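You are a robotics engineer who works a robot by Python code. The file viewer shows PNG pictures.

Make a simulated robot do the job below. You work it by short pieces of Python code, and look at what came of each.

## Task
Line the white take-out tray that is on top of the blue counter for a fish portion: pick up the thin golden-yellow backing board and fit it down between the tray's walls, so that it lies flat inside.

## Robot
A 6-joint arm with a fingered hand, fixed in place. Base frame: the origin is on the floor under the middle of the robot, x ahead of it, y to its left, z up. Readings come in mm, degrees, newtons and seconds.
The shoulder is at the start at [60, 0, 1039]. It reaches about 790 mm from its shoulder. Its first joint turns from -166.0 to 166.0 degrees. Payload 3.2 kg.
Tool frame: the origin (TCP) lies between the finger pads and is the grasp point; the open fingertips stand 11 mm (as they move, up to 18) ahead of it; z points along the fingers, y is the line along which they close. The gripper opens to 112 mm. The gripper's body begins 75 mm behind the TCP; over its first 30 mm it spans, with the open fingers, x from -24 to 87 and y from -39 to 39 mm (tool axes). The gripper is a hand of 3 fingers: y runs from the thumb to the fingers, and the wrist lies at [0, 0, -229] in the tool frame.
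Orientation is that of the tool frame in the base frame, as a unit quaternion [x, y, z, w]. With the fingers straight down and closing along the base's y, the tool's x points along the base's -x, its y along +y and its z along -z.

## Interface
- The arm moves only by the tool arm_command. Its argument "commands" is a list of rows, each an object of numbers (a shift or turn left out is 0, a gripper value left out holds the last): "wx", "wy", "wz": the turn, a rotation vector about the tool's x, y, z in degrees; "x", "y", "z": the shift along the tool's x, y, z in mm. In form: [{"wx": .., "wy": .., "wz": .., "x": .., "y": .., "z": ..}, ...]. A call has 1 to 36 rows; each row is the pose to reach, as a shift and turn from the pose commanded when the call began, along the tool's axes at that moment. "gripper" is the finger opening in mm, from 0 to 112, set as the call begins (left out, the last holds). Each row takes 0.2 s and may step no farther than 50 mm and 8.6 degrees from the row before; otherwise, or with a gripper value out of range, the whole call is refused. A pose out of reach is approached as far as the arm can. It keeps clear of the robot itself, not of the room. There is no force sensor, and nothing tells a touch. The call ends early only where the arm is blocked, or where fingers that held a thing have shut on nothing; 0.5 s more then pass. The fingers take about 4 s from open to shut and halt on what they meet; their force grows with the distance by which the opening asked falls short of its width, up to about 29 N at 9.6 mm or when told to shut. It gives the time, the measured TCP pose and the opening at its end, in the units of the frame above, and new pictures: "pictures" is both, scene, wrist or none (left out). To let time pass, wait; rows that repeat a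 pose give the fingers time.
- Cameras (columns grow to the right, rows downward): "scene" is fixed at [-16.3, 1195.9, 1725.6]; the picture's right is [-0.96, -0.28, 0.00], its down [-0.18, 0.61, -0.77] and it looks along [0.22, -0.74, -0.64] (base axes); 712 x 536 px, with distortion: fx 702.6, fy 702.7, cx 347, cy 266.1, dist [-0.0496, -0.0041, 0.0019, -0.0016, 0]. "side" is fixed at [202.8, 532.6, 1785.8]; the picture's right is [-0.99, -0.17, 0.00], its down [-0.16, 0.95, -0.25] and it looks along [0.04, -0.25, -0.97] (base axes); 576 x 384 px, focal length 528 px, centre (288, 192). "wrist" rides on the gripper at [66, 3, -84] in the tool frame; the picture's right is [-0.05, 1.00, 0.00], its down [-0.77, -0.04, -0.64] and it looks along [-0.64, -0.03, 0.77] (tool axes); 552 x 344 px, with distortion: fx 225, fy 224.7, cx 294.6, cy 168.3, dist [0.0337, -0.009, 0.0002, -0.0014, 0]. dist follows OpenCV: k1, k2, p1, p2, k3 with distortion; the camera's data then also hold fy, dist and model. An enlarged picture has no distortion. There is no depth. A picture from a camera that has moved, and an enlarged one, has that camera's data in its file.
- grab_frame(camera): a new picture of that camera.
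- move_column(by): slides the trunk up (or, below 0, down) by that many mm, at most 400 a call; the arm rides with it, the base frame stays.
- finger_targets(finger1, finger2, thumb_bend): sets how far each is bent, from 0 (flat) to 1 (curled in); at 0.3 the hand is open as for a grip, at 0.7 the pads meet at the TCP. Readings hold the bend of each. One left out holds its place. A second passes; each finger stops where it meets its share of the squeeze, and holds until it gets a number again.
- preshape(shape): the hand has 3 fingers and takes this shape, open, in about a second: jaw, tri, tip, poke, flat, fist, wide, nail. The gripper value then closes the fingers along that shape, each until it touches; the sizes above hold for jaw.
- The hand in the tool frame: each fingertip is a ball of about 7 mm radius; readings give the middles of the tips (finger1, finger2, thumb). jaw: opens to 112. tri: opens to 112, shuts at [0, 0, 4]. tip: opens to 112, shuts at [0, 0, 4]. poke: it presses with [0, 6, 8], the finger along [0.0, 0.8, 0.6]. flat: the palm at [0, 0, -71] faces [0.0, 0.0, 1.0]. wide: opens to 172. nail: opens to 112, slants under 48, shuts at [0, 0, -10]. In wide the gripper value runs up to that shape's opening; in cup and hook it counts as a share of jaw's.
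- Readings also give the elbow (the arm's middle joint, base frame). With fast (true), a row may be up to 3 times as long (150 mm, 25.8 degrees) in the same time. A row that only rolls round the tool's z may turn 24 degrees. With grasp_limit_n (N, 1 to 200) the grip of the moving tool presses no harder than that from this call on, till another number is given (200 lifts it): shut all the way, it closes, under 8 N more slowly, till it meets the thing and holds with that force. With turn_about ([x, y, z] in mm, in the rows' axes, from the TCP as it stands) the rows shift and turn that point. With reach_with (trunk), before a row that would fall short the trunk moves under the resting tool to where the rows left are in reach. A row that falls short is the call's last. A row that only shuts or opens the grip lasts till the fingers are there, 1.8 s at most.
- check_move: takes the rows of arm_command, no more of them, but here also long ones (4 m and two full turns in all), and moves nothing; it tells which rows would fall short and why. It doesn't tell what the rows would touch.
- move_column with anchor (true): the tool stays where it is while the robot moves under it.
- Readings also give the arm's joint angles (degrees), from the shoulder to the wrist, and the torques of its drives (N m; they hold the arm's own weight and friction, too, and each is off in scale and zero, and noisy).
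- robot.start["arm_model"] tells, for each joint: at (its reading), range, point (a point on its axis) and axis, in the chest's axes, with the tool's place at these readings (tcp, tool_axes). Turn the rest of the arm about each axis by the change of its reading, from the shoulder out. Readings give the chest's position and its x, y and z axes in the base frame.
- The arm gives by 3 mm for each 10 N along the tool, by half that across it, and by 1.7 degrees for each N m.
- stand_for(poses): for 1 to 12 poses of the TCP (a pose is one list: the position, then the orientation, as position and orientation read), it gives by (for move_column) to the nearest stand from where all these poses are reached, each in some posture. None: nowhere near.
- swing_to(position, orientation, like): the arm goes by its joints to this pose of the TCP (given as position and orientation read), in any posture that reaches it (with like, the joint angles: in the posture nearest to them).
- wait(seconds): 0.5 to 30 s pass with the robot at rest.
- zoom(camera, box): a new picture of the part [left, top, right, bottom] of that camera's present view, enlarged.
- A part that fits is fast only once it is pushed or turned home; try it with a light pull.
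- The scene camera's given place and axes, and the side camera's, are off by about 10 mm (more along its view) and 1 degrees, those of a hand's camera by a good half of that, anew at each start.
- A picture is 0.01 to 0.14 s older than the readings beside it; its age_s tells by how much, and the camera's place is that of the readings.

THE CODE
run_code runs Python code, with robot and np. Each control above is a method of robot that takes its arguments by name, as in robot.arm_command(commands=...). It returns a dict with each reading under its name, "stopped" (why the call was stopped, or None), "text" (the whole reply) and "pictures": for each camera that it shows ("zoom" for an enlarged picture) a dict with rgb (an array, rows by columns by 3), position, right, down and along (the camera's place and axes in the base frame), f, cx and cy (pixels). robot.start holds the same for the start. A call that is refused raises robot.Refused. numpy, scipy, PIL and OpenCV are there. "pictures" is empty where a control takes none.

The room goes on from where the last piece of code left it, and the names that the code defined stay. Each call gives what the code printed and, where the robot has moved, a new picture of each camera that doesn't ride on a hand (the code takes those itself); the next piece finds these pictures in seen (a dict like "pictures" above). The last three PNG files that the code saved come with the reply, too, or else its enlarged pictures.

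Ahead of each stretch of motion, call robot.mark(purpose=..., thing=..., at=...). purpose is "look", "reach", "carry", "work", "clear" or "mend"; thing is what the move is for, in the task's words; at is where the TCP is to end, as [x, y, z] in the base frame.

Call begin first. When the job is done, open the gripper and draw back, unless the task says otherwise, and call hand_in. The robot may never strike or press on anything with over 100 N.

Request:
begin()

```text
The code runs in /workdir/runs/start0.
time_s: 0.0
position: [-16.0, 357.4, 1112.2]
orientation: [0.0, 1.0, 0.001, -0.001]
grip_width: 111.9
shape: jaw
bend: [0.3, 0.3, 0.3]
fingertips: [[10.2, 62.0, 4.3], [-9.7, 61.5, 5.5], [0.4, -63.2, 3.7]]
joint angles: [-102.0, 13.7, 0.0, 78.7, -33.6, 106.1, -21.6]
joint torques: [0.33, -7.66, 0.87, -4.65, -0.04, 0.13, 0.11]
elbow: [40.6, 99.9, 1319.6]
trunk travel left (down, up): [-522.0, 68.0]
chest position: [0.1, -0.1, 1038.4]
chest axes: [[1.0, 0.0004, 0.0001], [-0.0004, 1.0, -0.0001], [-0.0001, 0.0001, 1.0]]
at 0 s; pictures: scene, side
```

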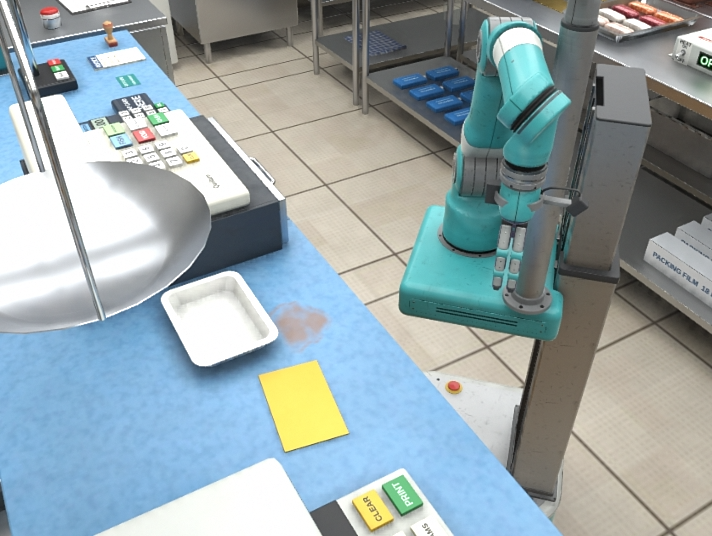

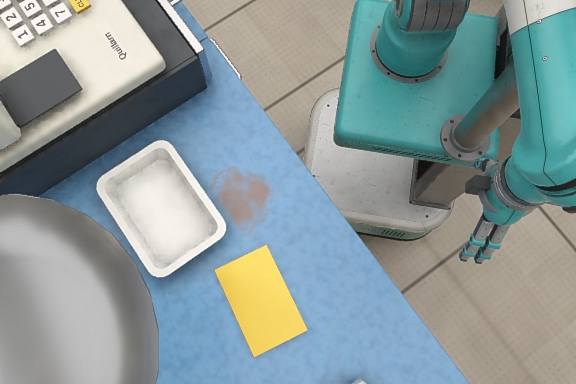

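```python
from PIL import Image
import cv2
print(robot.start.keys())
print(robot.start['arm_model'])
for k,v in robot.start['pictures'].items():
    print(k,{a:b for a,b in v.items() if a!='rgb'})
z1=robot.zoom(camera='side',box=[180,220,340,370])
z2=robot.zoom(camera='scene',box=[235,340,375,470])
z3=robot.zoom(camera='side',box=[80,125,245,290])
for z in (z1,z2,z3):
    p=z['pictures']['zoom']; print(p['rgb'].shape,{a:b for a,b in p.items() if a!='rgb'})
```

```text
dict_keys(['stopped', 'text', 'time_s', 'position', 'orientation', 'grip_width', 'shape', 'bend', 'fingertips', 'joint angles', 'joint torques', 'elbow', 'trunk travel left (down, up)', 'chest position', 'chest axes', 'pictures', 'arm_model'])
{'at': [-102.01, 13.72, 0.0, 78.7, -33.62, 106.09, -21.63], 'range': [[-164.0, 164.0], [-84.0, 118.0], [0.0, 0.0], [2.0, 147.0], [-164.0, 164.0], [-164.0, 164.0], [-172.0, 172.0]], 'point': [[60.1, -0.1, -152.2], [60.1, -0.1, 0.1], [55.7, 20.4, 86.3], [38.7, 100.6, 279.4], [21.0, 183.7, 309.7], [-15.9, 357.3, 302.2], [-16.0, 357.3, 232.2]], 'axis': [[-0.0001, 0.0001, -1.0], [-0.9781, -0.208, 0.0], [0.0, 0.0, 0.0], [-0.9781, -0.208, 0.0], [-0.2079, 0.9773, -0.0421], [-0.8051, 0.319, -0.5], [-0.0001, 0.0002, -1.0]], 'slides': [False, False, False, False, False, False, False], 'tcp': [-16.0, 357.4, 73.5], 'tool_axes': [[-1.0, -0.0003, 0.0001], [-0.0003, 1.0, 0.0002], [-0.0001, 0.0002, -1.0]]}
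scene {'position': array([ -16.3, 1195.9, 1725.6]), 'right': array([-0.9591, -0.283 ,  0.    ]), 'down': array([-0.1797,  0.609 , -0.7725]), 'along': array([ 0.2187, -0.741 , -0.635 ]), 'f': 702.6, 'cx': 347.0, 'cy': 266.1, 'fy': 702.7, 'dist': array([-0.0496, -0.0041,  0.0019, -0.0016,  0.    ]), 'model': 'radial', 'age_s': 0.042}
wrist {'position': array([ -82. ,  359.6, 1197.2]), 'right': array([ 0.045 ,  0.9989, -0.0018]), 'down': array([ 0.7707, -0.0335,  0.6363]), 'along': array([ 0.6356, -0.03  , -0.7715]), 'f': 225.0, 'cx': 294.6, 'cy': 168.3, 'fy': 224.7, 'dist': array([ 0.0337, -0.009 ,  0.0002, -0.0014,  0.    ]), 'model': 'radial', 'age_s': 0.026}
side {'position': array([ 202.8,  532.6, 1785.8]), 'right': array([-0.9858, -0.1678,  0.    ]), 'down': array([-0.1623,  0.9538, -0.2526]), 'along': array([ 0.0424, -0.2491, -0.9676]), 'f': 527.5, 'cx': 288.0, 'cy': 192.0, 'age_s': 0.035}
(384, 576, 3) {'position': array([ 202.8,  532.6, 1785.8]), 'right': array([-0.9858, -0.1678,  0.    ]), 'down': array([-0.1623,  0.9538, -0.2526]), 'along': array([ 0.0424, -0.2491, -0.9676]), 'f': 1350.4, 'cx': 359.7, 'cy': -71.7, 'age_s': 0.035}
(539, 712, 3) {'position': array([ -16.3, 1195.9, 1725.6]), 'right': array([-0.9591, -0.283 ,  0.    ]), 'down': array([-0.1797,  0.609 , -0.7725]), 'along': array([ 0.2187, -0.741 , -0.635 ]), 'f': 2898.9, 'cx': 529.5, 'cy': -305.0, 'age_s': 0.042}
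(384, 576, 3) {'position': array([ 202.8,  532.6, 1785.8]), 'right': array([-0.9858, -0.1678,  0.    ]), 'down': array([-0.1623,  0.9538, -0.2526]), 'along': array([ 0.0424, -0.2491, -0.9676]), 'f': 1227.7, 'cx': 580.1, 'cy': 155.9, 'age_s': 0.035}
at 0 s; pictures: 002_zoom.png, 003_zoom.png, 004_zoom.png
```

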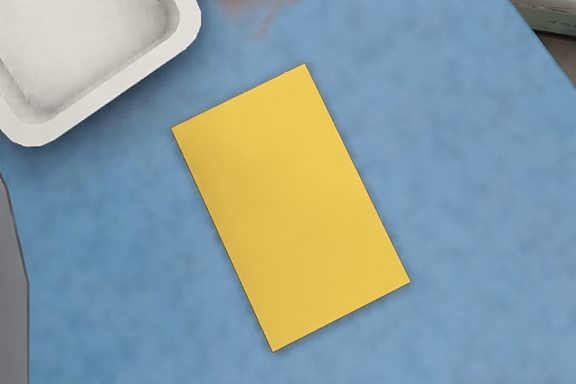

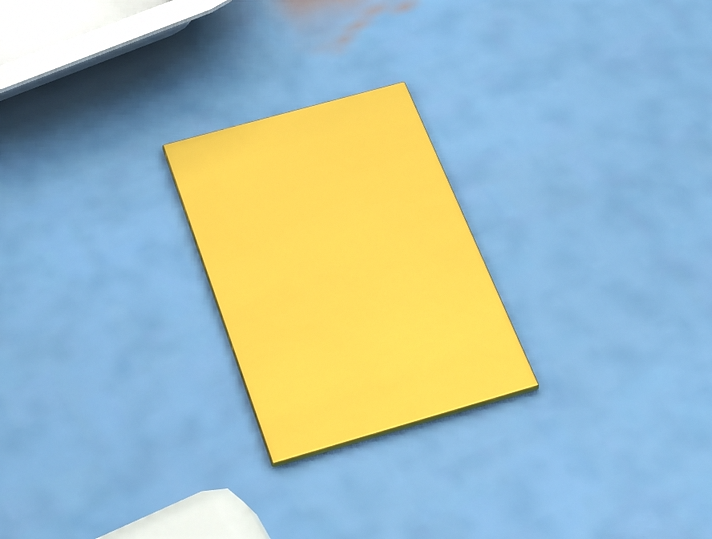

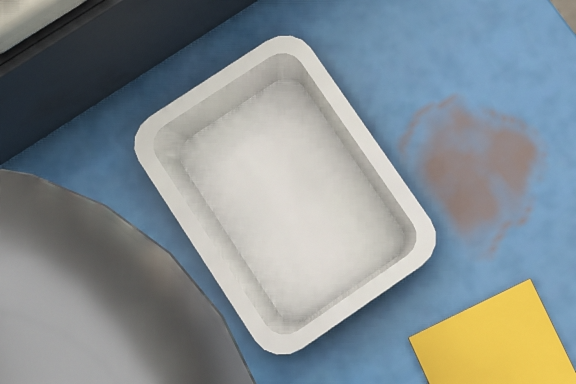

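```python
def ray(p,u,v):
    if 'dist' in p and p.get('dist') is not None:
        K=np.array([[p['f'],0,p['cx']],[0,p.get('fy',p['f']),p['cy']],[0,0,1]])
        x,y=cv2.undistortPoints(np.array([[[u,v]]],float),K,np.array(p['dist'],float))[0,0]
    else:
        x=(u-p['cx'])/p['f'];y=(v-p['cy'])/p['f']
    d=np.array(p['along'])+x*np.array(p['right'])+y*np.array(p['down'])
    return np.array(p['position'],float),d/np.linalg.norm(d)
def tri(*rays):
    A=np.zeros((3,3));b=np.zeros(3)
    for o,d in rays:
        M=np.eye(3)-np.outer(d,d);A+=M;b+=M@o
    X=np.linalg.solve(A,b)
    return X,[np.linalg.norm(np.cross(X-o,d)) for o,d in rays]
def onz(p,u,v,z):
    o,d=ray(p,u,v);return o+d*(z-o[2])/d[2]
def proj(p,X):
    X=np.atleast_2d(np.array(X,float))-p['position']
    c=np.stack([X@p['right'],X@p['down'],X@p['along']],1)
    K=np.array([[p['f'],0,p['cx']],[0,p.get('fy',p['f']),p['cy']],[0,0,1]])
    d=np.array(p['dist'],float) if 'dist' in p else np.zeros(5)
    return cv2.projectPoints(c,np.zeros(3),np.zeros(3),K,d)[0][:,0]
P1,P2,P3=[z['pictures']['zoom'] for z in (z1,z2,z3)]
a=[(171.5,128.5),(305,63.5),(410,282),(273,352)]
b=[(164,146),(404.5,82),(538,384.5),(273.5,462)]
C=[]
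for i in range(4):
    X,e=tri(ray(P1,*a[i]),ray(P2,*b[i]));C.append(X);print(X.round(1),np.round(e,1))
C=np.array(C)
print([np.linalg.norm(C[i]-C[(i+1)%4]) for i in range(4)])
z4=robot.zoom(camera='scene',box=[150,260,290,380]);P4=z4['pictures']['zoom']
z5=robot.zoom(camera='scene',box=[270,400,360,460]);P5=z5['pictures']['zoom']
Image.fromarray(P4['rgb']).save('a.png');Image.fromarray(P5['rgb']).save('b.png')
Image.fromarray(robot.start['pictures']['wrist']['rgb']).resize((1104,688)).save('c.png')
```

```text
[358.7 451.9 806.6] [4.4 4.4]
[272.5 389.6 808.2] [4.9 4.9]
[172.4 528.9 813. ] [4.5 4.5]
[257.9 590.8 812.1] [4.4 4.4]
[np.float64(106.33064806119961), np.float64(171.49149307984084), np.float64(105.5247467308747), np.float64(171.67559188564945)]
at 0 s; pictures: a.png, b.png, c.png
```

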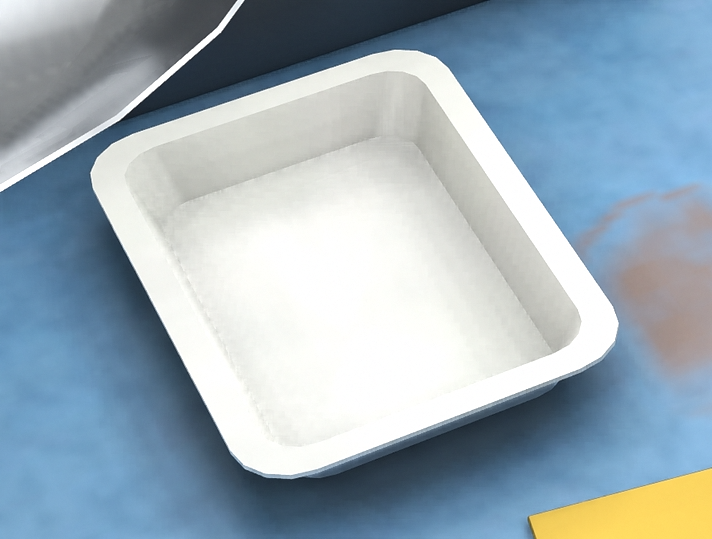

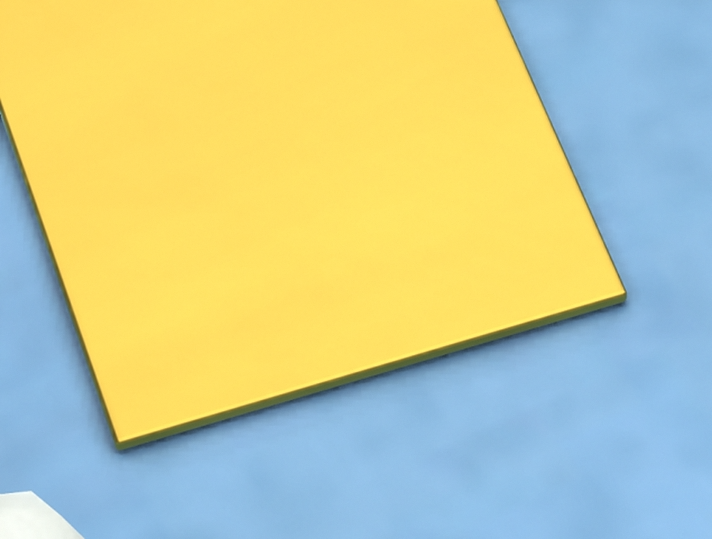

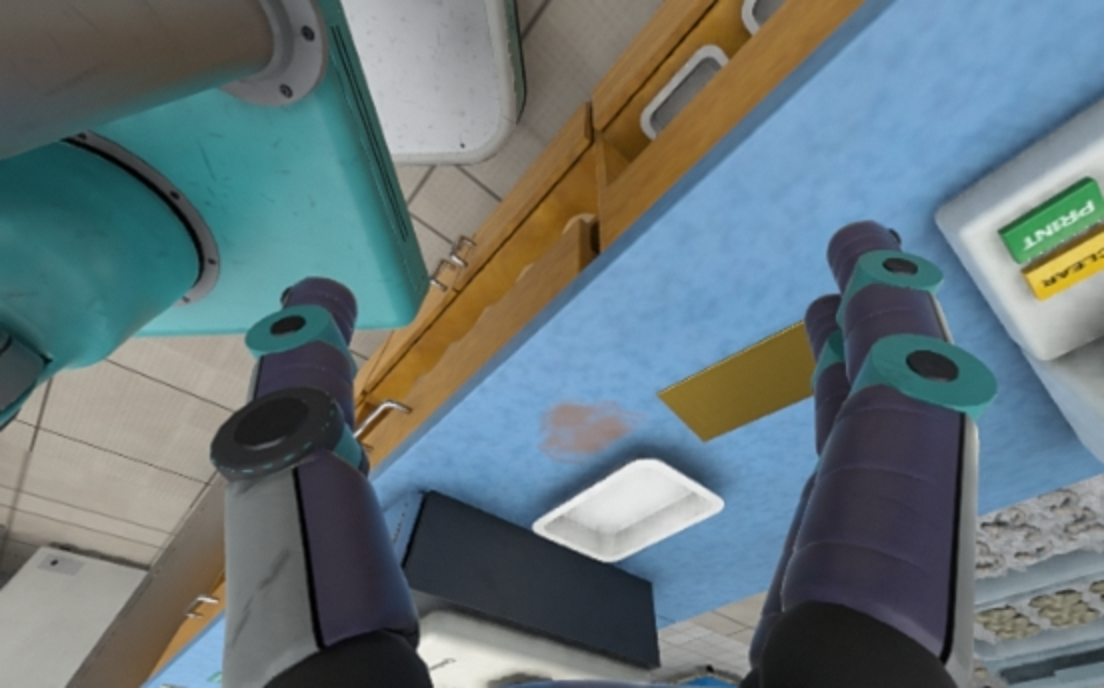

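```python
w1=robot.zoom(camera='wrist',box=[255,150,425,290])['pictures']['zoom']
w2=robot.zoom(camera='wrist',box=[160,0,460,250])['pictures']['zoom']
s1=robot.zoom(camera='scene',box=[0,0,356,400])['pictures']['zoom']
for p in (w1,w2,s1): print(p['rgb'].shape,{a:b for a,b in p.items() if a!='rgb'})
Image.fromarray(w1['rgb']).resize((1104,688),Image.LANCZOS).save('a.png');Image.fromarray(w2['rgb']).resize((1104,688),Image.LANCZOS).save('b.png');Image.fromarray(s1['rgb']).save('c.png')
```

```text
(347, 552, 3) {'position': array([ -82. ,  359.6, 1197.2]), 'right': array([ 0.045 ,  0.9989, -0.0018]), 'down': array([ 0.7707, -0.0335,  0.6363]), 'along': array([ 0.6356, -0.03  , -0.7715]), 'f': 561.1, 'cx': 163.8, 'cy': 45.6, 'age_s': 0.026}
(347, 552, 3) {'position': array([ -82. ,  359.6, 1197.2]), 'right': array([ 0.045 ,  0.9989, -0.0018]), 'down': array([ 0.7707, -0.0335,  0.6363]), 'along': array([ 0.6356, -0.03  , -0.7715]), 'f': 315.2, 'cx': 254.5, 'cy': 232.4, 'age_s': 0.026}
(539, 712, 3) {'position': array([ -16.3, 1195.9, 1725.6]), 'right': array([-0.9591, -0.283 ,  0.    ]), 'down': array([-0.1797,  0.609 , -0.7725]), 'along': array([ 0.2187, -0.741 , -0.635 ]), 'f': 929.5, 'cx': 500.6, 'cy': 360.0, 'age_s': 0.042}
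at 0 s; pictures: a.png, b.png, c.png
```

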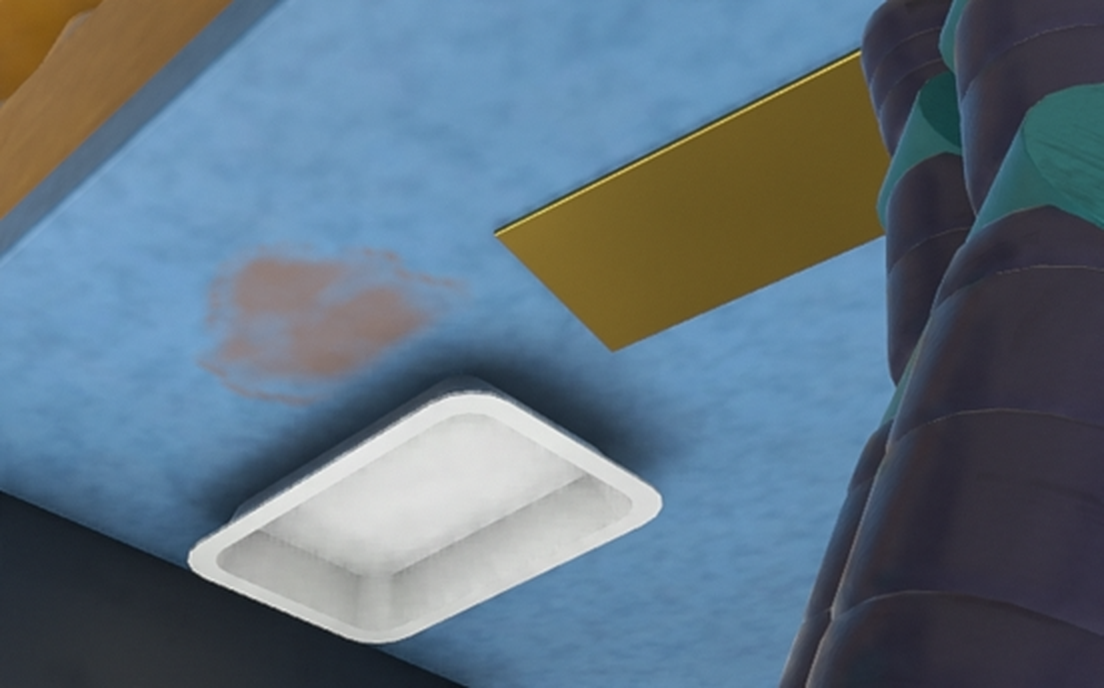

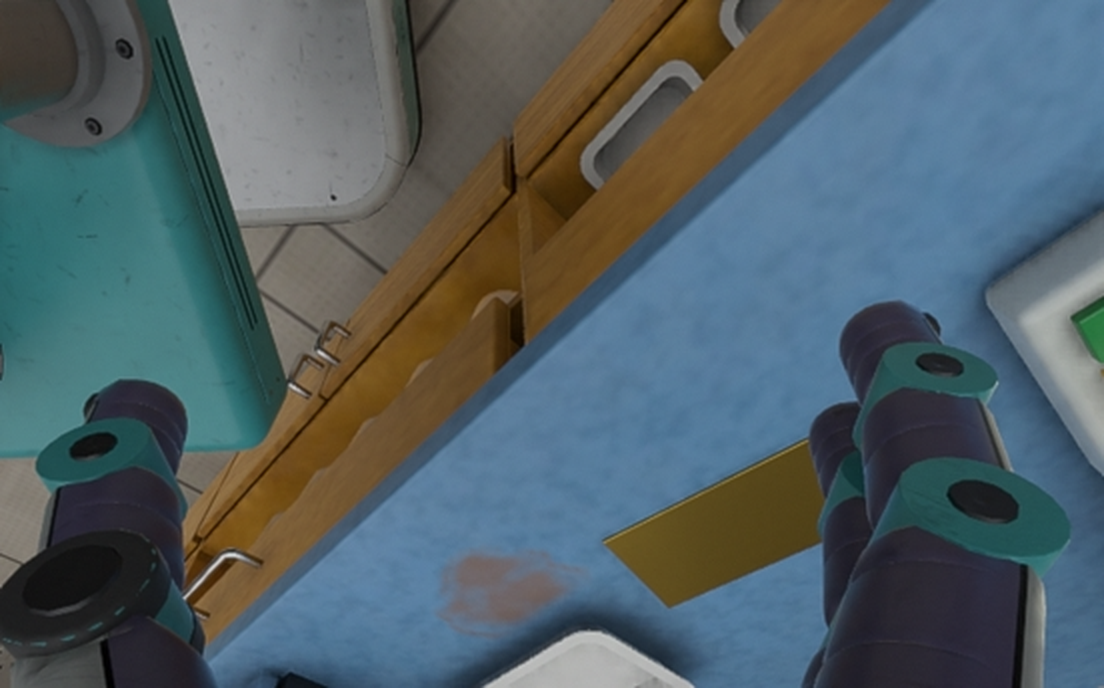

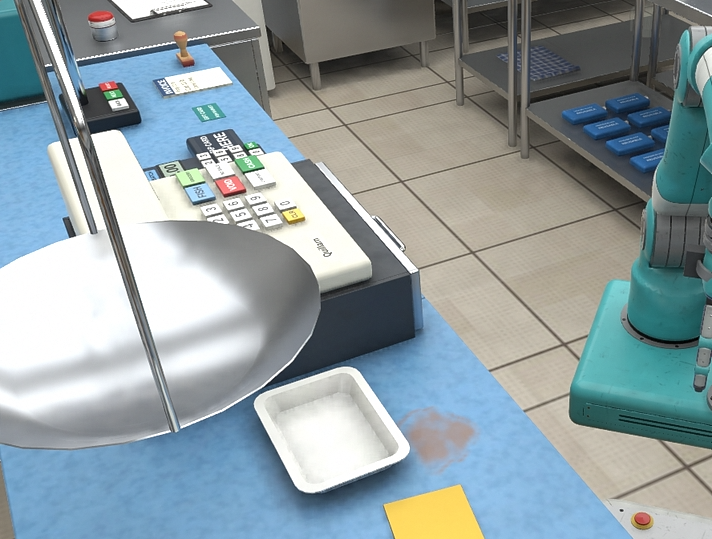

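```python
def up(p,s,name,grid=False):
    im=Image.fromarray(p['rgb']);im=im.resize((im.width*s,im.height*s),Image.LANCZOS);im.save(name)
def w1pt(u,v): return (u/2,v*347/688)
for i,uv in ((0,(613,351)),(1,(495,235))):
    X,e=tri(ray(P1,*a[i]),ray(P2,*b[i]),ray(w1,*w1pt(*uv)));print(X.round(1),np.round(e,1))
    X,e=tri(ray(P1,*a[i]),ray(w1,*w1pt(*uv)));print('  ',X.round(1),np.round(e,1))
    X,e=tri(ray(P2,*b[i]),ray(w1,*w1pt(*uv)));print('  ',X.round(1),np.round(e,1))
T1=robot.zoom(camera='side',box=[90,135,235,280])['pictures']['zoom']
def stretch(p,s,name,lo,hi):
    g=p['rgb'].astype(float);g=np.clip((g-lo)/(hi-lo),0,1)*255
    im=Image.fromarray(g.astype(np.uint8));im=im.resize((im.width*s,im.height*s),Image.LANCZOS);im.save(name)
stretch(T1,2,'a.png',120,245);stretch(P4,2,'b.png',150,255)
W3=robot.zoom(camera='wrist',box=[260,220,370,288])['pictures']['zoom']
stretch(W3,2,'c.png',100,230)
```

```text
[350.7 470.8 855.6] [16.6 17.2 13.3]
   [340.4 463.1 881.8] [6.7 6.7]
   [353.  481.  856.4] [12.2 12.2]
[269.1 410.9 854.9] [16.4 16.4 12.7]
   [260.8 405.7 882. ] [6.9 6.9]
   [271.7 420.7 855. ] [11.5 11.5]
at 0 s; pictures: a.png, b.png, c.png
```

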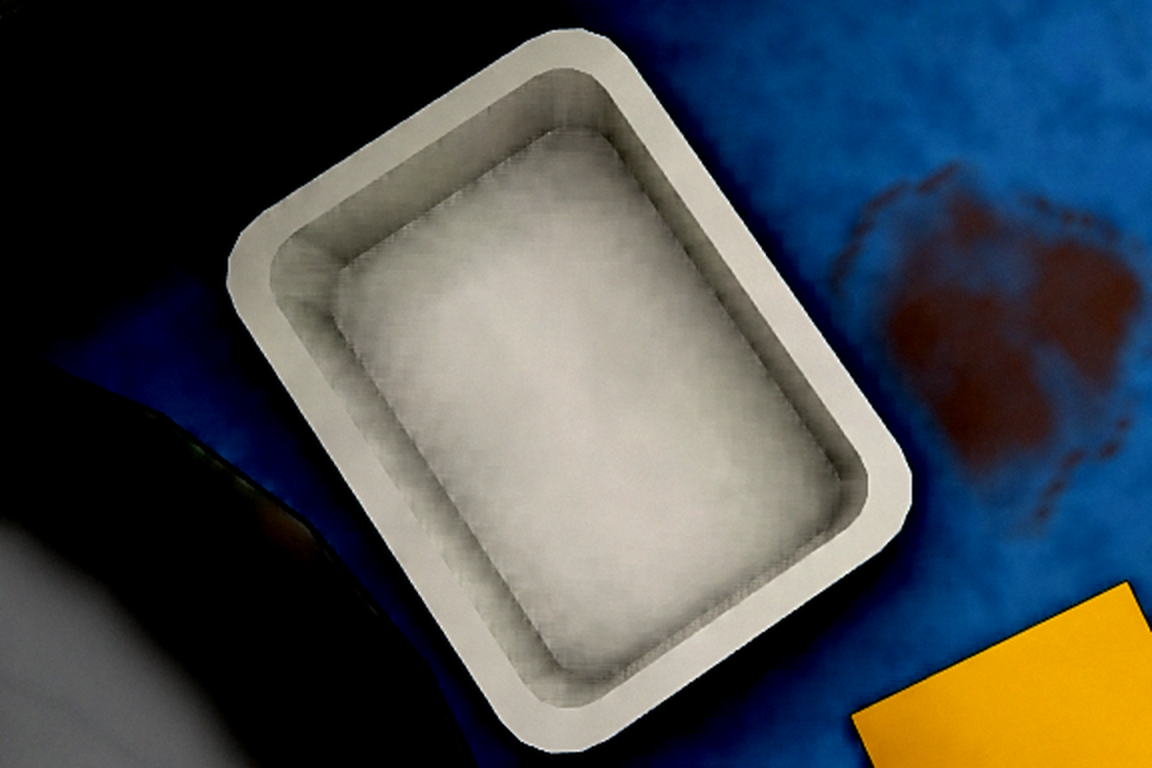

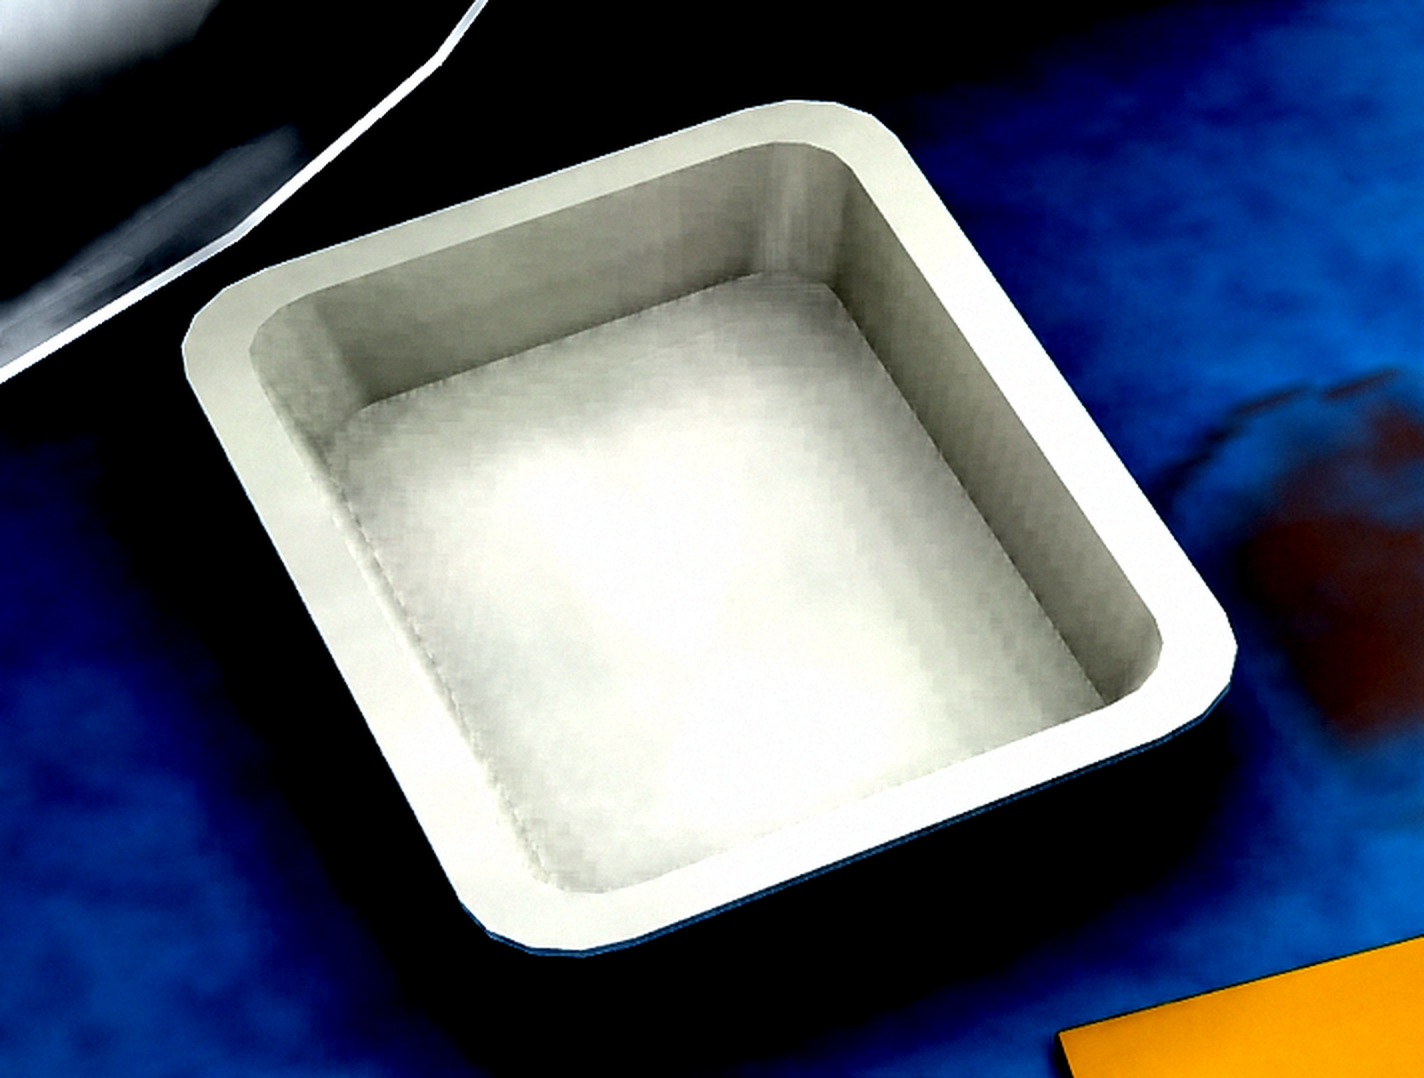

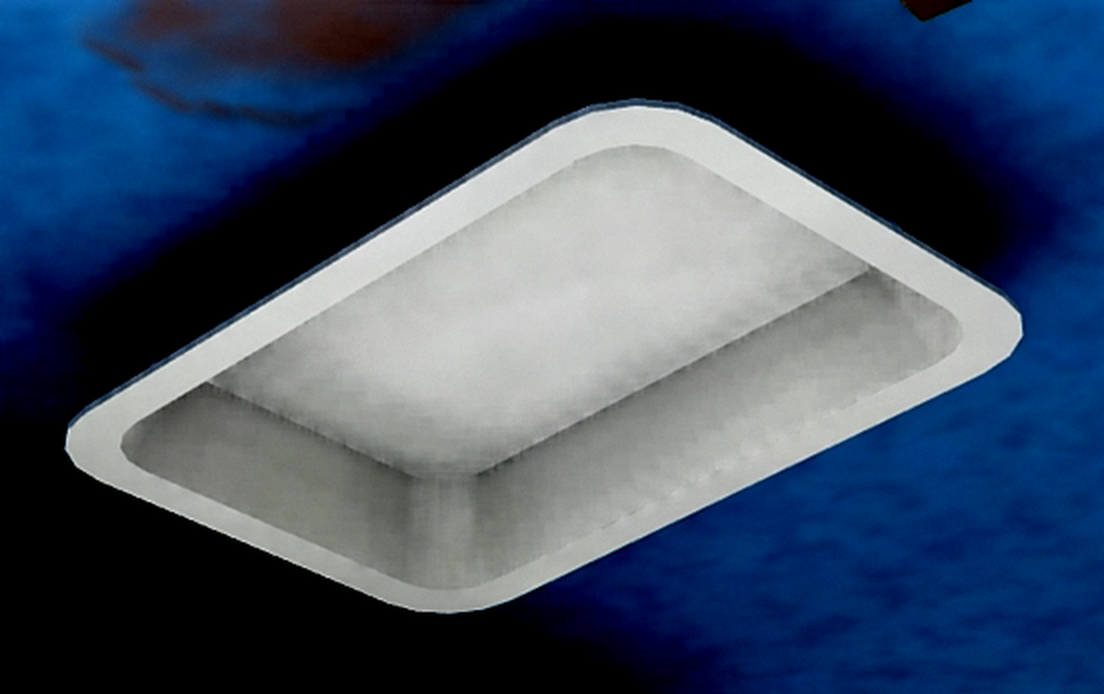

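```python
H1=robot.zoom(camera='side',box=[435,205,531,269])['pictures']['zoom']
H2=robot.zoom(camera='scene',box=[455,210,575,300])['pictures']['zoom']
H3=robot.zoom(camera='wrist',box=[100,90,500,260])['pictures']['zoom']
up(H1,2,'a.png');up(H2,2,'b.png');up(H3,2,'c.png')
from scipy.spatial.transform import Rotation as Rot
st=robot.start
R0=Rot.from_quat(st['orientation']).as_matrix();p0=np.array(st['position'])
tips=np.array(st['fingertips'])@R0.T+p0
for H in (H1,H2,H3): print(proj(H,tips)*2)
```

```text
[[ 533.727233    786.62681237]
 [ 343.5871507   751.87708569]
 [ 533.65193327 -341.5696864 ]]
[[687.21938776 722.20628217]
 [515.53615674 697.16219552]
 [714.71265656 109.99783455]]
[[921.39525315 230.68919198]
 [878.29110241 321.59934822]
 [184.04355276 306.66777382]]
at 0 s; pictures: a.png, b.png, c.png
```

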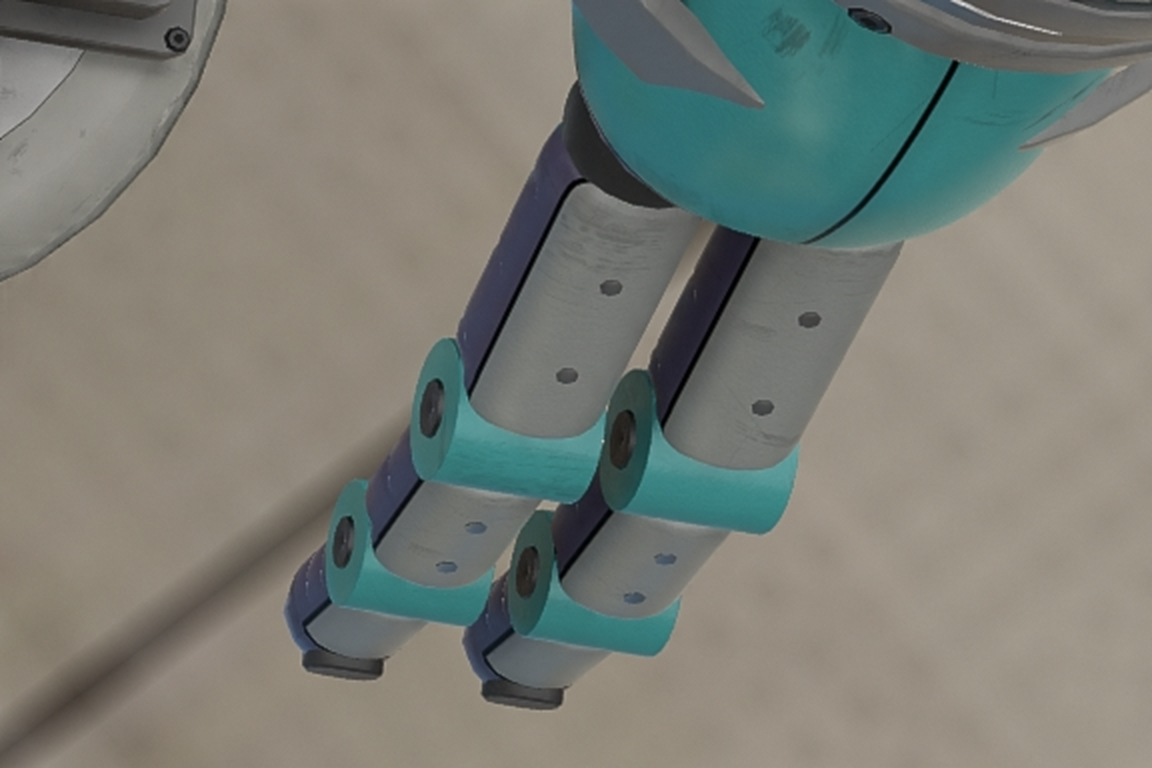

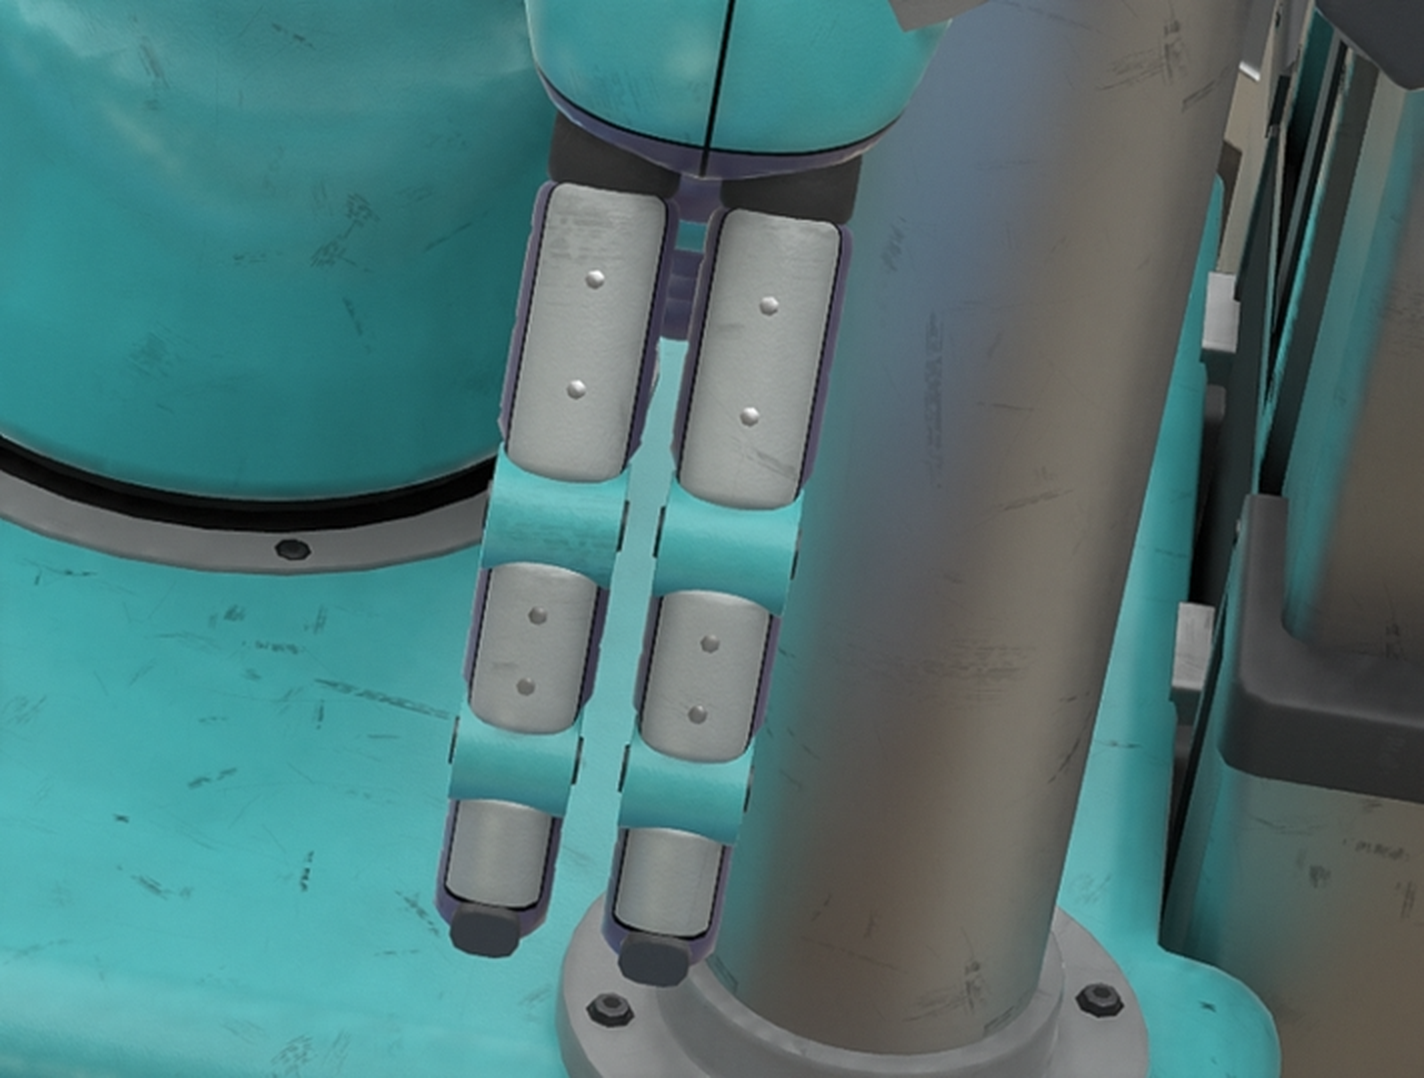

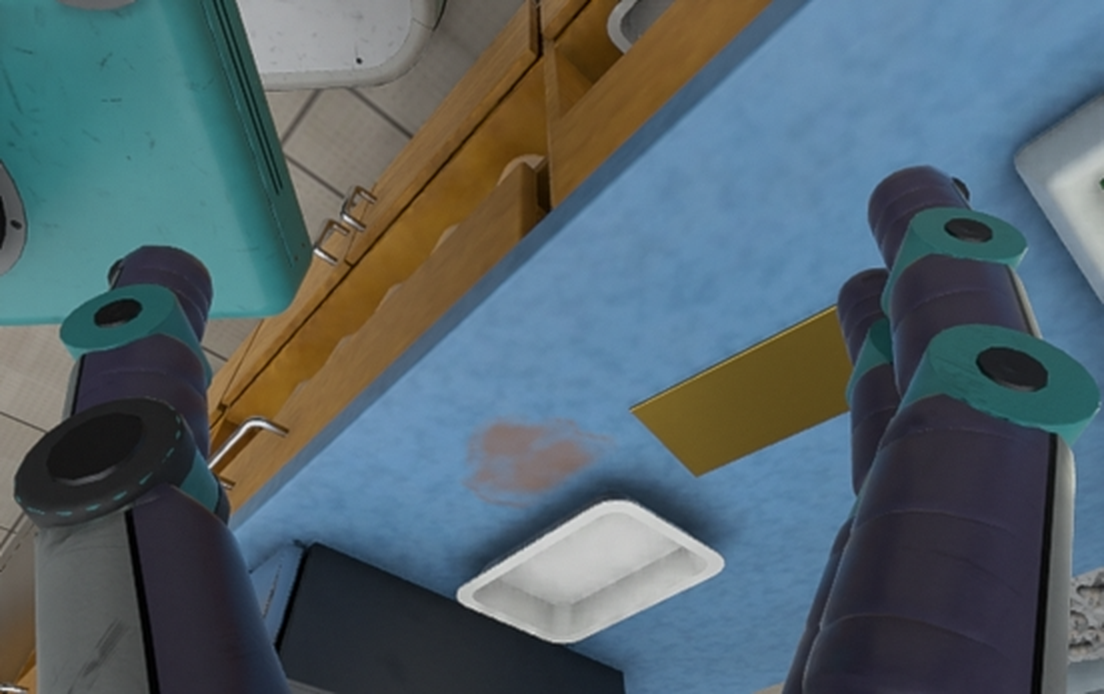

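```python
from scipy.optimize import least_squares
def corr(p,c):
    M=np.stack([p['right'],p['down'],p['along']],1)
    M2=M@Rot.from_rotvec(np.radians(c[3:6])).as_matrix()
    q=dict(p);q['position']=p['position']+M@c[:3];q['right'],q['down'],q['along']=M2.T
    return q
CI={'scene':0,'side':6,'wrist':12}
def rect(cx,cy,z,yaw,L,W):
    u=np.array([np.cos(np.radians(yaw)),np.sin(np.radians(yaw)),0]);v=np.array([-u[1],u[0],0]);c=np.array([cx,cy,z])
    # u: along the counter towards the register, v: away from the robot
    return np.array([c+u*L/2+v*W/2,c+u*L/2-v*W/2,c-u*L/2-v*W/2,c-u*L/2+v*W/2])
def model(x):
    B=rect(*x[18:24]);t=x[24:35]
    return {'B':B,'O':rect(t[0],t[1],t[3],t[2],t[4],t[5]),'I':rect(t[0],t[1],t[3],t[2],t[6],t[7]),'F':rect(t[0],t[1],t[8],t[2],t[9],t[10])}
def h(u,v,s=2): return ((u+.5)/s-.5,(v+.5)/s-.5)
OBS=[]  # (cam,pic,kind,ref,uv,sigma)
for i in range(4):
    OBS.append(('side',P1,'pt',('B',i),a[i],1));OBS.append(('scene',P2,'pt',('B',i),b[i],1))
OBS+= [('wrist',w1,'pt',('B',0),w1pt(613,351),1),('wrist',w1,'pt',('B',1),w1pt(495,235),1)]
OBS+=[('side',H1,'fix',tips[0],h(524,637),5),('side',H1,'fix',tips[1],h(346,606),5),('scene',H2,'fix',tips[0],h(661,922),5),('scene',H2,'fix',tips[1],h(493,895),5),
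('wrist',H3,'fix',tips[0],h(917,213),4),('wrist',H3,'fix',tips[1],h(878,308),4),('wrist',H3,'fix',tips[2],h(163,288),4)]
def L(cam,p,k,e,*pts,sg=1):
    for q in pts: OBS.append((cam,p,'ln',(k,e),h(*q),sg))
# edge e joins corner e and e+1: 0 register end, 1 robot side, 2 board end, 3 far side
L('side',T1,'O',0,(270,207),(525,40));L('side',T1,'O',1,(628,58),(903,449));L('side',T1,'O',2,(880,553),(612,738));L('side',T1,'O',3,(233,302),(499,716))
L('side',T1,'I',0,(296,232),(533,77));L('side',T1,'I',1,(608,93),(860,461));L('side',T1,'I',2,(845,528),(600,698));L('side',T1,'I',3,(277,302),(524,686))
L('side',T1,'F',0,(350,262),(548,132),sg=2);L('side',T1,'F',1,(618,152),(838,477),sg=2);L('side',T1,'F',2,(822,532),(620,672),sg=2);L('side',T1,'F',3,(340,326),(553,655),sg=2)
L('scene',P4,'O',0,(268,268),(745,107));L('scene',P4,'O',1,(897,137),(1226,614));L('scene',P4,'O',2,(1168,735),(636,940));L('scene',P4,'O',3,(187,376),(460,898))
L('scene',P4,'I',0,(312,294),(740,149));L('scene',P4,'I',1,(856,172),(1154,619));L('scene',P4,'I',2,(1106,706),(640,886));L('scene',P4,'I',3,(256,378),(440,712),sg=2)
L('scene',P4,'F',0,(380,400),(748,274),sg=2);L('scene',P4,'F',1,(838,298),(1100,698),sg=2)
L('wrist',W3,'O',0,(100,482),(385,602));L('wrist',W3,'O',1,(100,403),(555,126));L('wrist',W3,'O',2,(722,126),(1000,294));L('wrist',W3,'O',3,(985,373),(515,598))
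L('wrist',W3,'I',0,(150,473),(400,582));L('wrist',W3,'I',1,(150,417),(575,159));L('wrist',W3,'I',2,(700,163),(940,309));L('wrist',W3,'I',3,(925,368),(500,579),sg=2)
L('wrist',W3,'F',0,(210,383),(405,471),sg=2);L('wrist',W3,'F',3,(485,471),(865,270),sg=2)
def res(x):
    m=model(x);r=[];cache={}
    for cam,p,kind,ref,uv,sg in OBS:
        if id(p) not in cache: cache[id(p)]=corr(p,x[CI[cam]:CI[cam]+6])
        q=cache[id(p)]
        if kind=='fix': r+=list((proj(q,ref)[0]-uv)/sg)
        elif kind=='pt': r+=list((proj(q,m[ref[0]][ref[1]])[0]-uv)/sg)
        else:
            A,Bq=proj(q,m[ref[0]][[ref[1],(ref[1]+1)%4]]);d=(Bq-A)/np.linalg.norm(Bq-A);w=np.array(uv)-A
            r.append((d[0]*w[1]-d[1]*w[0])/sg)
    r+=list(x[0:6]/[8,8,14,.8,.8,.8])+list(x[6:12]/[8,8,14,.8,.8,.8])+list(x[12:18]/[4,4,7,.5,.5,.5])
    return np.array(r)
x0=np.r_[np.zeros(18),265,500,860,-54,162,100, 430,360,-46,900,220,160,195,135,860,175,118]
sol=least_squares(res,x0,loss='soft_l1');X=sol.x
np.set_printoptions(suppress=True,precision=2,linewidth=150)
sd=np.sqrt(np.diag(np.linalg.inv(sol.jac.T@sol.jac)))
print(X[:18].reshape(3,6));print(X[18:24],sd[18:24]);print(X[24:],sd[24:]);print(np.sqrt(np.mean(sol.fun**2)),np.abs(sol.fun).max())
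def cp(cam,p): return corr(p,X[CI[cam]:CI[cam]+6])
S=cp('side',st['pictures']['side']);Sc=cp('scene',st['pictures']['scene'])
zt=X[20]-3
print('edge',onz(S,240,80,zt),onz(S,468,383,zt),onz(Sc,290,220,zt),onz(Sc,560,534,zt))
```

```text
[[  4.25 -15.29   2.52   0.6   -0.01   0.7 ]
 [ -0.03   6.45  -9.23  -0.58  -0.21   0.26]
 [  1.35   3.     2.32   0.03   0.26   0.07]]
[258.3  509.93 878.98 -54.41 160.14  99.71] [3.23 2.48 2.99 0.36 1.83 1.15]
[454.51 383.81 -45.   906.06 213.02 151.44 187.88 126.98 880.75 170.09 108.65] [5.5  3.17 0.35 2.81 2.54 1.7  2.27 1.5  3.18 2.43 1.58]
0.4930563936922342 1.9113633670349812
edge [368.93 114.43 875.98] [-101.16  585.69  875.98] [445.8   40.03 875.98] [-145.05  629.75  875.98]
at 0 s; pictures: none, as the robot has not moved
```

```python
ps=[(20,194),(60,203),(92,220),(122,248),(146,286),(157,325),(158,365)]
pc=[(210,215),(205,243),(180,277),(145,303),(100,321),(40,332),(195,187),(160,169),(110,162),(30,173)]
def rp(y):
    return [np.linalg.norm(onz(S,*q,y[2])[:2]-y[:2])-y[3] for q in ps]+[np.linalg.norm(onz(Sc,*q,y[2])[:2]-y[:2])-y[3] for q in pc]
s=least_squares(rp,[500,600,1200,170]);print('pan',s.x,s.fun)
print('scale',[onz(Sc,*q,930) for q in [(273,458),(400,469),(95,535)]], onz(S,358,381,910))
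print('register',[onz(S,*q,zt) for q in [(207,88),(45,193)]])
def Rdown(yaw):
    # tool x along heading yaw, z down
    x=np.array([np.cos(np.radians(yaw)),np.sin(np.radians(yaw)),0]);z=np.array([0,0,-1.]);return np.stack([x,np.cross(z,x),z],1)
def rows_for(poses,pc,Rc):
    out=[]
    for p,R in poses:
        d=Rc.T@(np.array(p)-pc);w=np.degrees(Rot.from_matrix(Rc.T@R).as_rotvec())
        out.append(dict(x=float(d[0]),y=float(d[1]),z=float(d[2]),wx=float(w[0]),wy=float(w[1]),wz=float(w[2])))
    return out
poses=[([258,510,1000],Rdown(125.6)),([258,510,888],Rdown(125.6)),([258,510,950],Rdown(125.6)),([454,384,950],Rdown(135)),([454,384,895],Rdown(135))]
print(robot.check_move(commands=rows_for(poses,p0,R0))['text'])
```

```text
pan [ 496.66  626.64 1243.28  171.88] [ 0.39  0.1  -0.31 -0.38  1.25  1.92  1.71 -1.3  -1.56  0.05  2.25  0.15 -2.84 -0.81 -1.75 -1.23  2.39]
scale [array([248.65, 652.74, 930.  ]), array([ 77.15, 623.4 , 930.  ]), array([423.03, 823.04, 930.  ])] [ 81.78 609.7  910.  ]
register [array([427.33, 140.68, 875.98]), array([673.42, 388.29, 875.98])]
would fall short: row 1, 2, 3, 4 (row 1: the arm is stretched; short by 31.0 mm and 5.0 degrees; another posture of the arm reaches the last pose; with reach_with the robot looks for a place from which the rows are in reach)
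fingertips at the last pose, as now bent (base frame): [[491.0, 435.0, 891.0], [505.0, 421.0, 891.0], [410.0, 339.0, 892.0]]
at 0 s; pictures: scene, side
```

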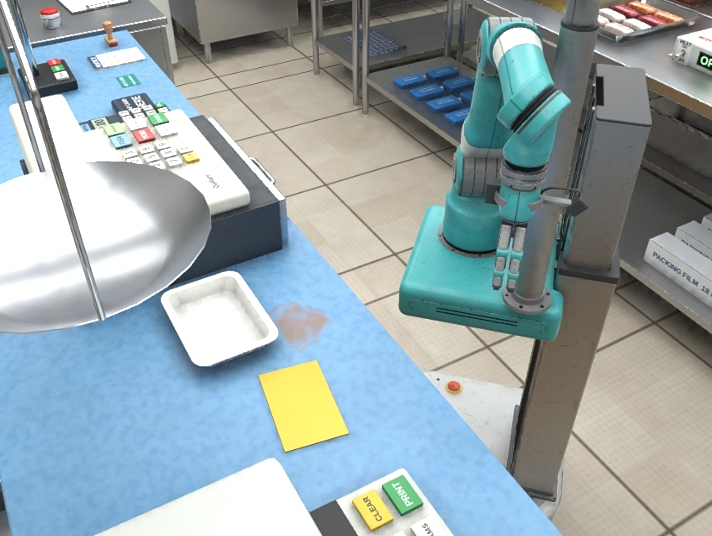

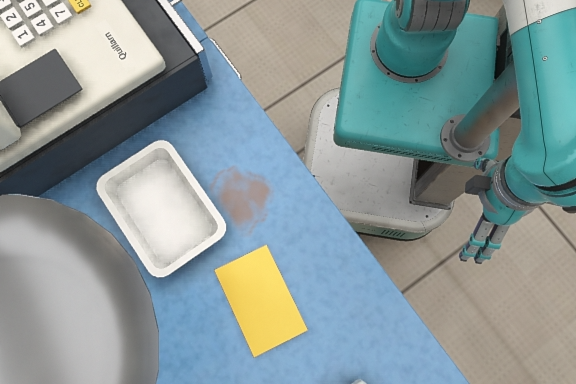

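```python
am=st['arm_model']
def fk(q,cz=1038.4,all=False):
    Rr=np.eye(3);t=np.zeros(3);pts=[]
    for i in range(7):
        ax=np.array(am['axis'][i]);pt=np.array(am['point'][i]);pts.append(Rr@pt+t+[0,0,cz])
        if np.linalg.norm(ax)<.5: continue
        Ri=Rot.from_rotvec(ax/np.linalg.norm(ax)*np.radians(q[i]-am['at'][i])).as_matrix()
        t=t+Rr@(pt-Ri@pt);Rr=Rr@Ri
    P=Rr@np.array(am['tcp'])+t+[0,0,cz];Rt=Rr@np.array(am['tool_axes']).T
    return (P,Rt,np.array(pts)) if all else (P,Rt)
def ik(p,R,q0,cz):
    def f(q):
        P,Rt=fk(q,cz);return np.r_[P-p,200*Rot.from_matrix(Rt@R.T).as_rotvec(),1e-3*(q-q0)]
    s=least_squares(f,q0);return s.x,np.linalg.norm(s.fun[:6])
poses=[([258,510,945],Rdown(125.6)),([258,510,888],Rdown(125.6)),([258,510,935],Rdown(125.6)),([345,430,940],Rdown(130)),([454.5,384,935],Rdown(135)),([454.5,384,895],Rdown(135))]
print(robot.stand_for(poses=[[float(v) for v in list(p)+list(Rot.from_matrix(R).as_quat())] for p,R in poses])['text'])
for cz in (1038.4,1100):
    q=np.array(st['joint angles'])
    for p,R in poses:
        q,e=ik(np.array(p),R,q,cz);print(cz,p,q.round(1),round(e,2))
```

```text
by: None
1038.4 [258, 510, 945] [-68.8  69.6   0.   13.9 -40.1 118.5  -6.9] 1.62
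1038.4 [258, 510, 888] [-68.8  66.    0.   33.8 -29.1  96.1   4.1] 0.0
1038.4 [258, 510, 935] [-68.8  70.6   0.   13.9 -39.5 117.5  -6.3] 0.08
1038.4 [345, 430, 940] [-56.5  51.9   0.   51.  -27.4  92.  -10.9] 0.0
1038.4 [454.5, 384, 935] [-44.2  70.6   0.   13.9 -39.1 116.7 -39.8] 2.26
1038.4 [454.5, 384, 895] [-44.2  68.2   0.   27.8 -31.4 101.3 -32.1] 0.0
1100 [258, 510, 945] [-68.8  66.1   0.   34.6 -28.6  94.9   4.6] 0.0
1100 [258, 510, 888] [-68.8  69.8   0.   39.4 -24.3  84.    8.9] 0.0
1100 [258, 510, 935] [-68.8  66.5   0.   36.  -27.6  92.6   5.6] 0.0
1100 [345, 430, 940] [-56.5  55.3  -0.   57.9 -22.4  78.9  -5.9] 0.0
1100 [454.5, 384, 935] [-44.2  68.4  -0.   32.  -28.8  95.3 -29.5] 0.0
1100 [454.5, 384, 895] [-44.2  70.8  -0.   35.8 -25.5  87.4 -26.3] 0.0
at 0 s; pictures: scene, side
```

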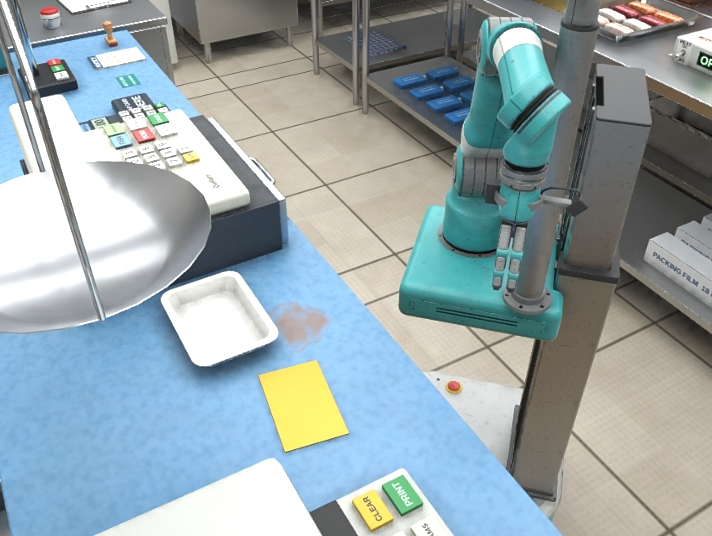

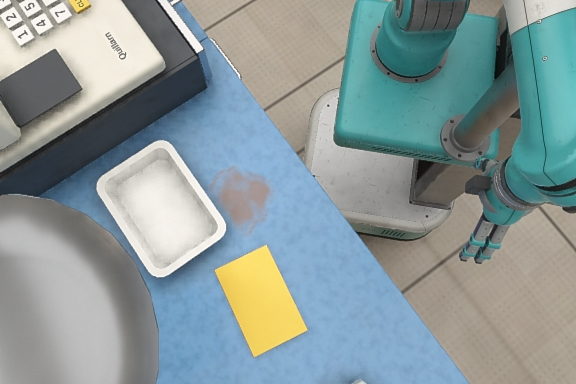

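```python
def sf(ps): return robot.stand_for(poses=[[float(v) for v in list(p)+list(Rot.from_matrix(R).as_quat())] for p,R in ps])['text']
for pr in poses: print(pr[0],sf([pr]),'|',robot.check_move(commands=rows_for([pr],p0,R0))['text'].split('\n')[0])
for z in (888,900,915,930):
    for pr in (([258,510,z],Rdown(125.6)),([454.5,384,z],Rdown(135))):
        print(pr[0],sf([pr]),'|',robot.check_move(commands=rows_for([pr],p0,R0))['text'].split('\n')[0])
```

```text
[258, 510, 945] by: None | every row is in reach
[258, 510, 888] by: None | every row is in reach
[258, 510, 935] by: None | every row is in reach
[345, 430, 940] by: 0.0 | every row is in reach
[454.5, 384, 935] by: None | would fall short: row 1 (row 1: the arm is stretched; short by 5.0 mm and 0.0 degrees; the last pose is in reach with the trunk moved by 50.0 mm; with reach_with the robot looks for a place from which the rows are in reach)
[454.5, 384, 895] by: None | every row is in reach
[258, 510, 888] by: None | every row is in reach
[454.5, 384, 888] by: None | every row is in reach
[258, 510, 900] by: None | every row is in reach
[454.5, 384, 900] by: None | every row is in reach
[258, 510, 915] by: None | every row is in reach
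[454.5, 384, 915] by: None | every row is in reach
[258, 510, 930] by: None | every row is in reach
[454.5, 384, 930] by: None | every row is in reach
at 0 s; pictures: scene, side
```

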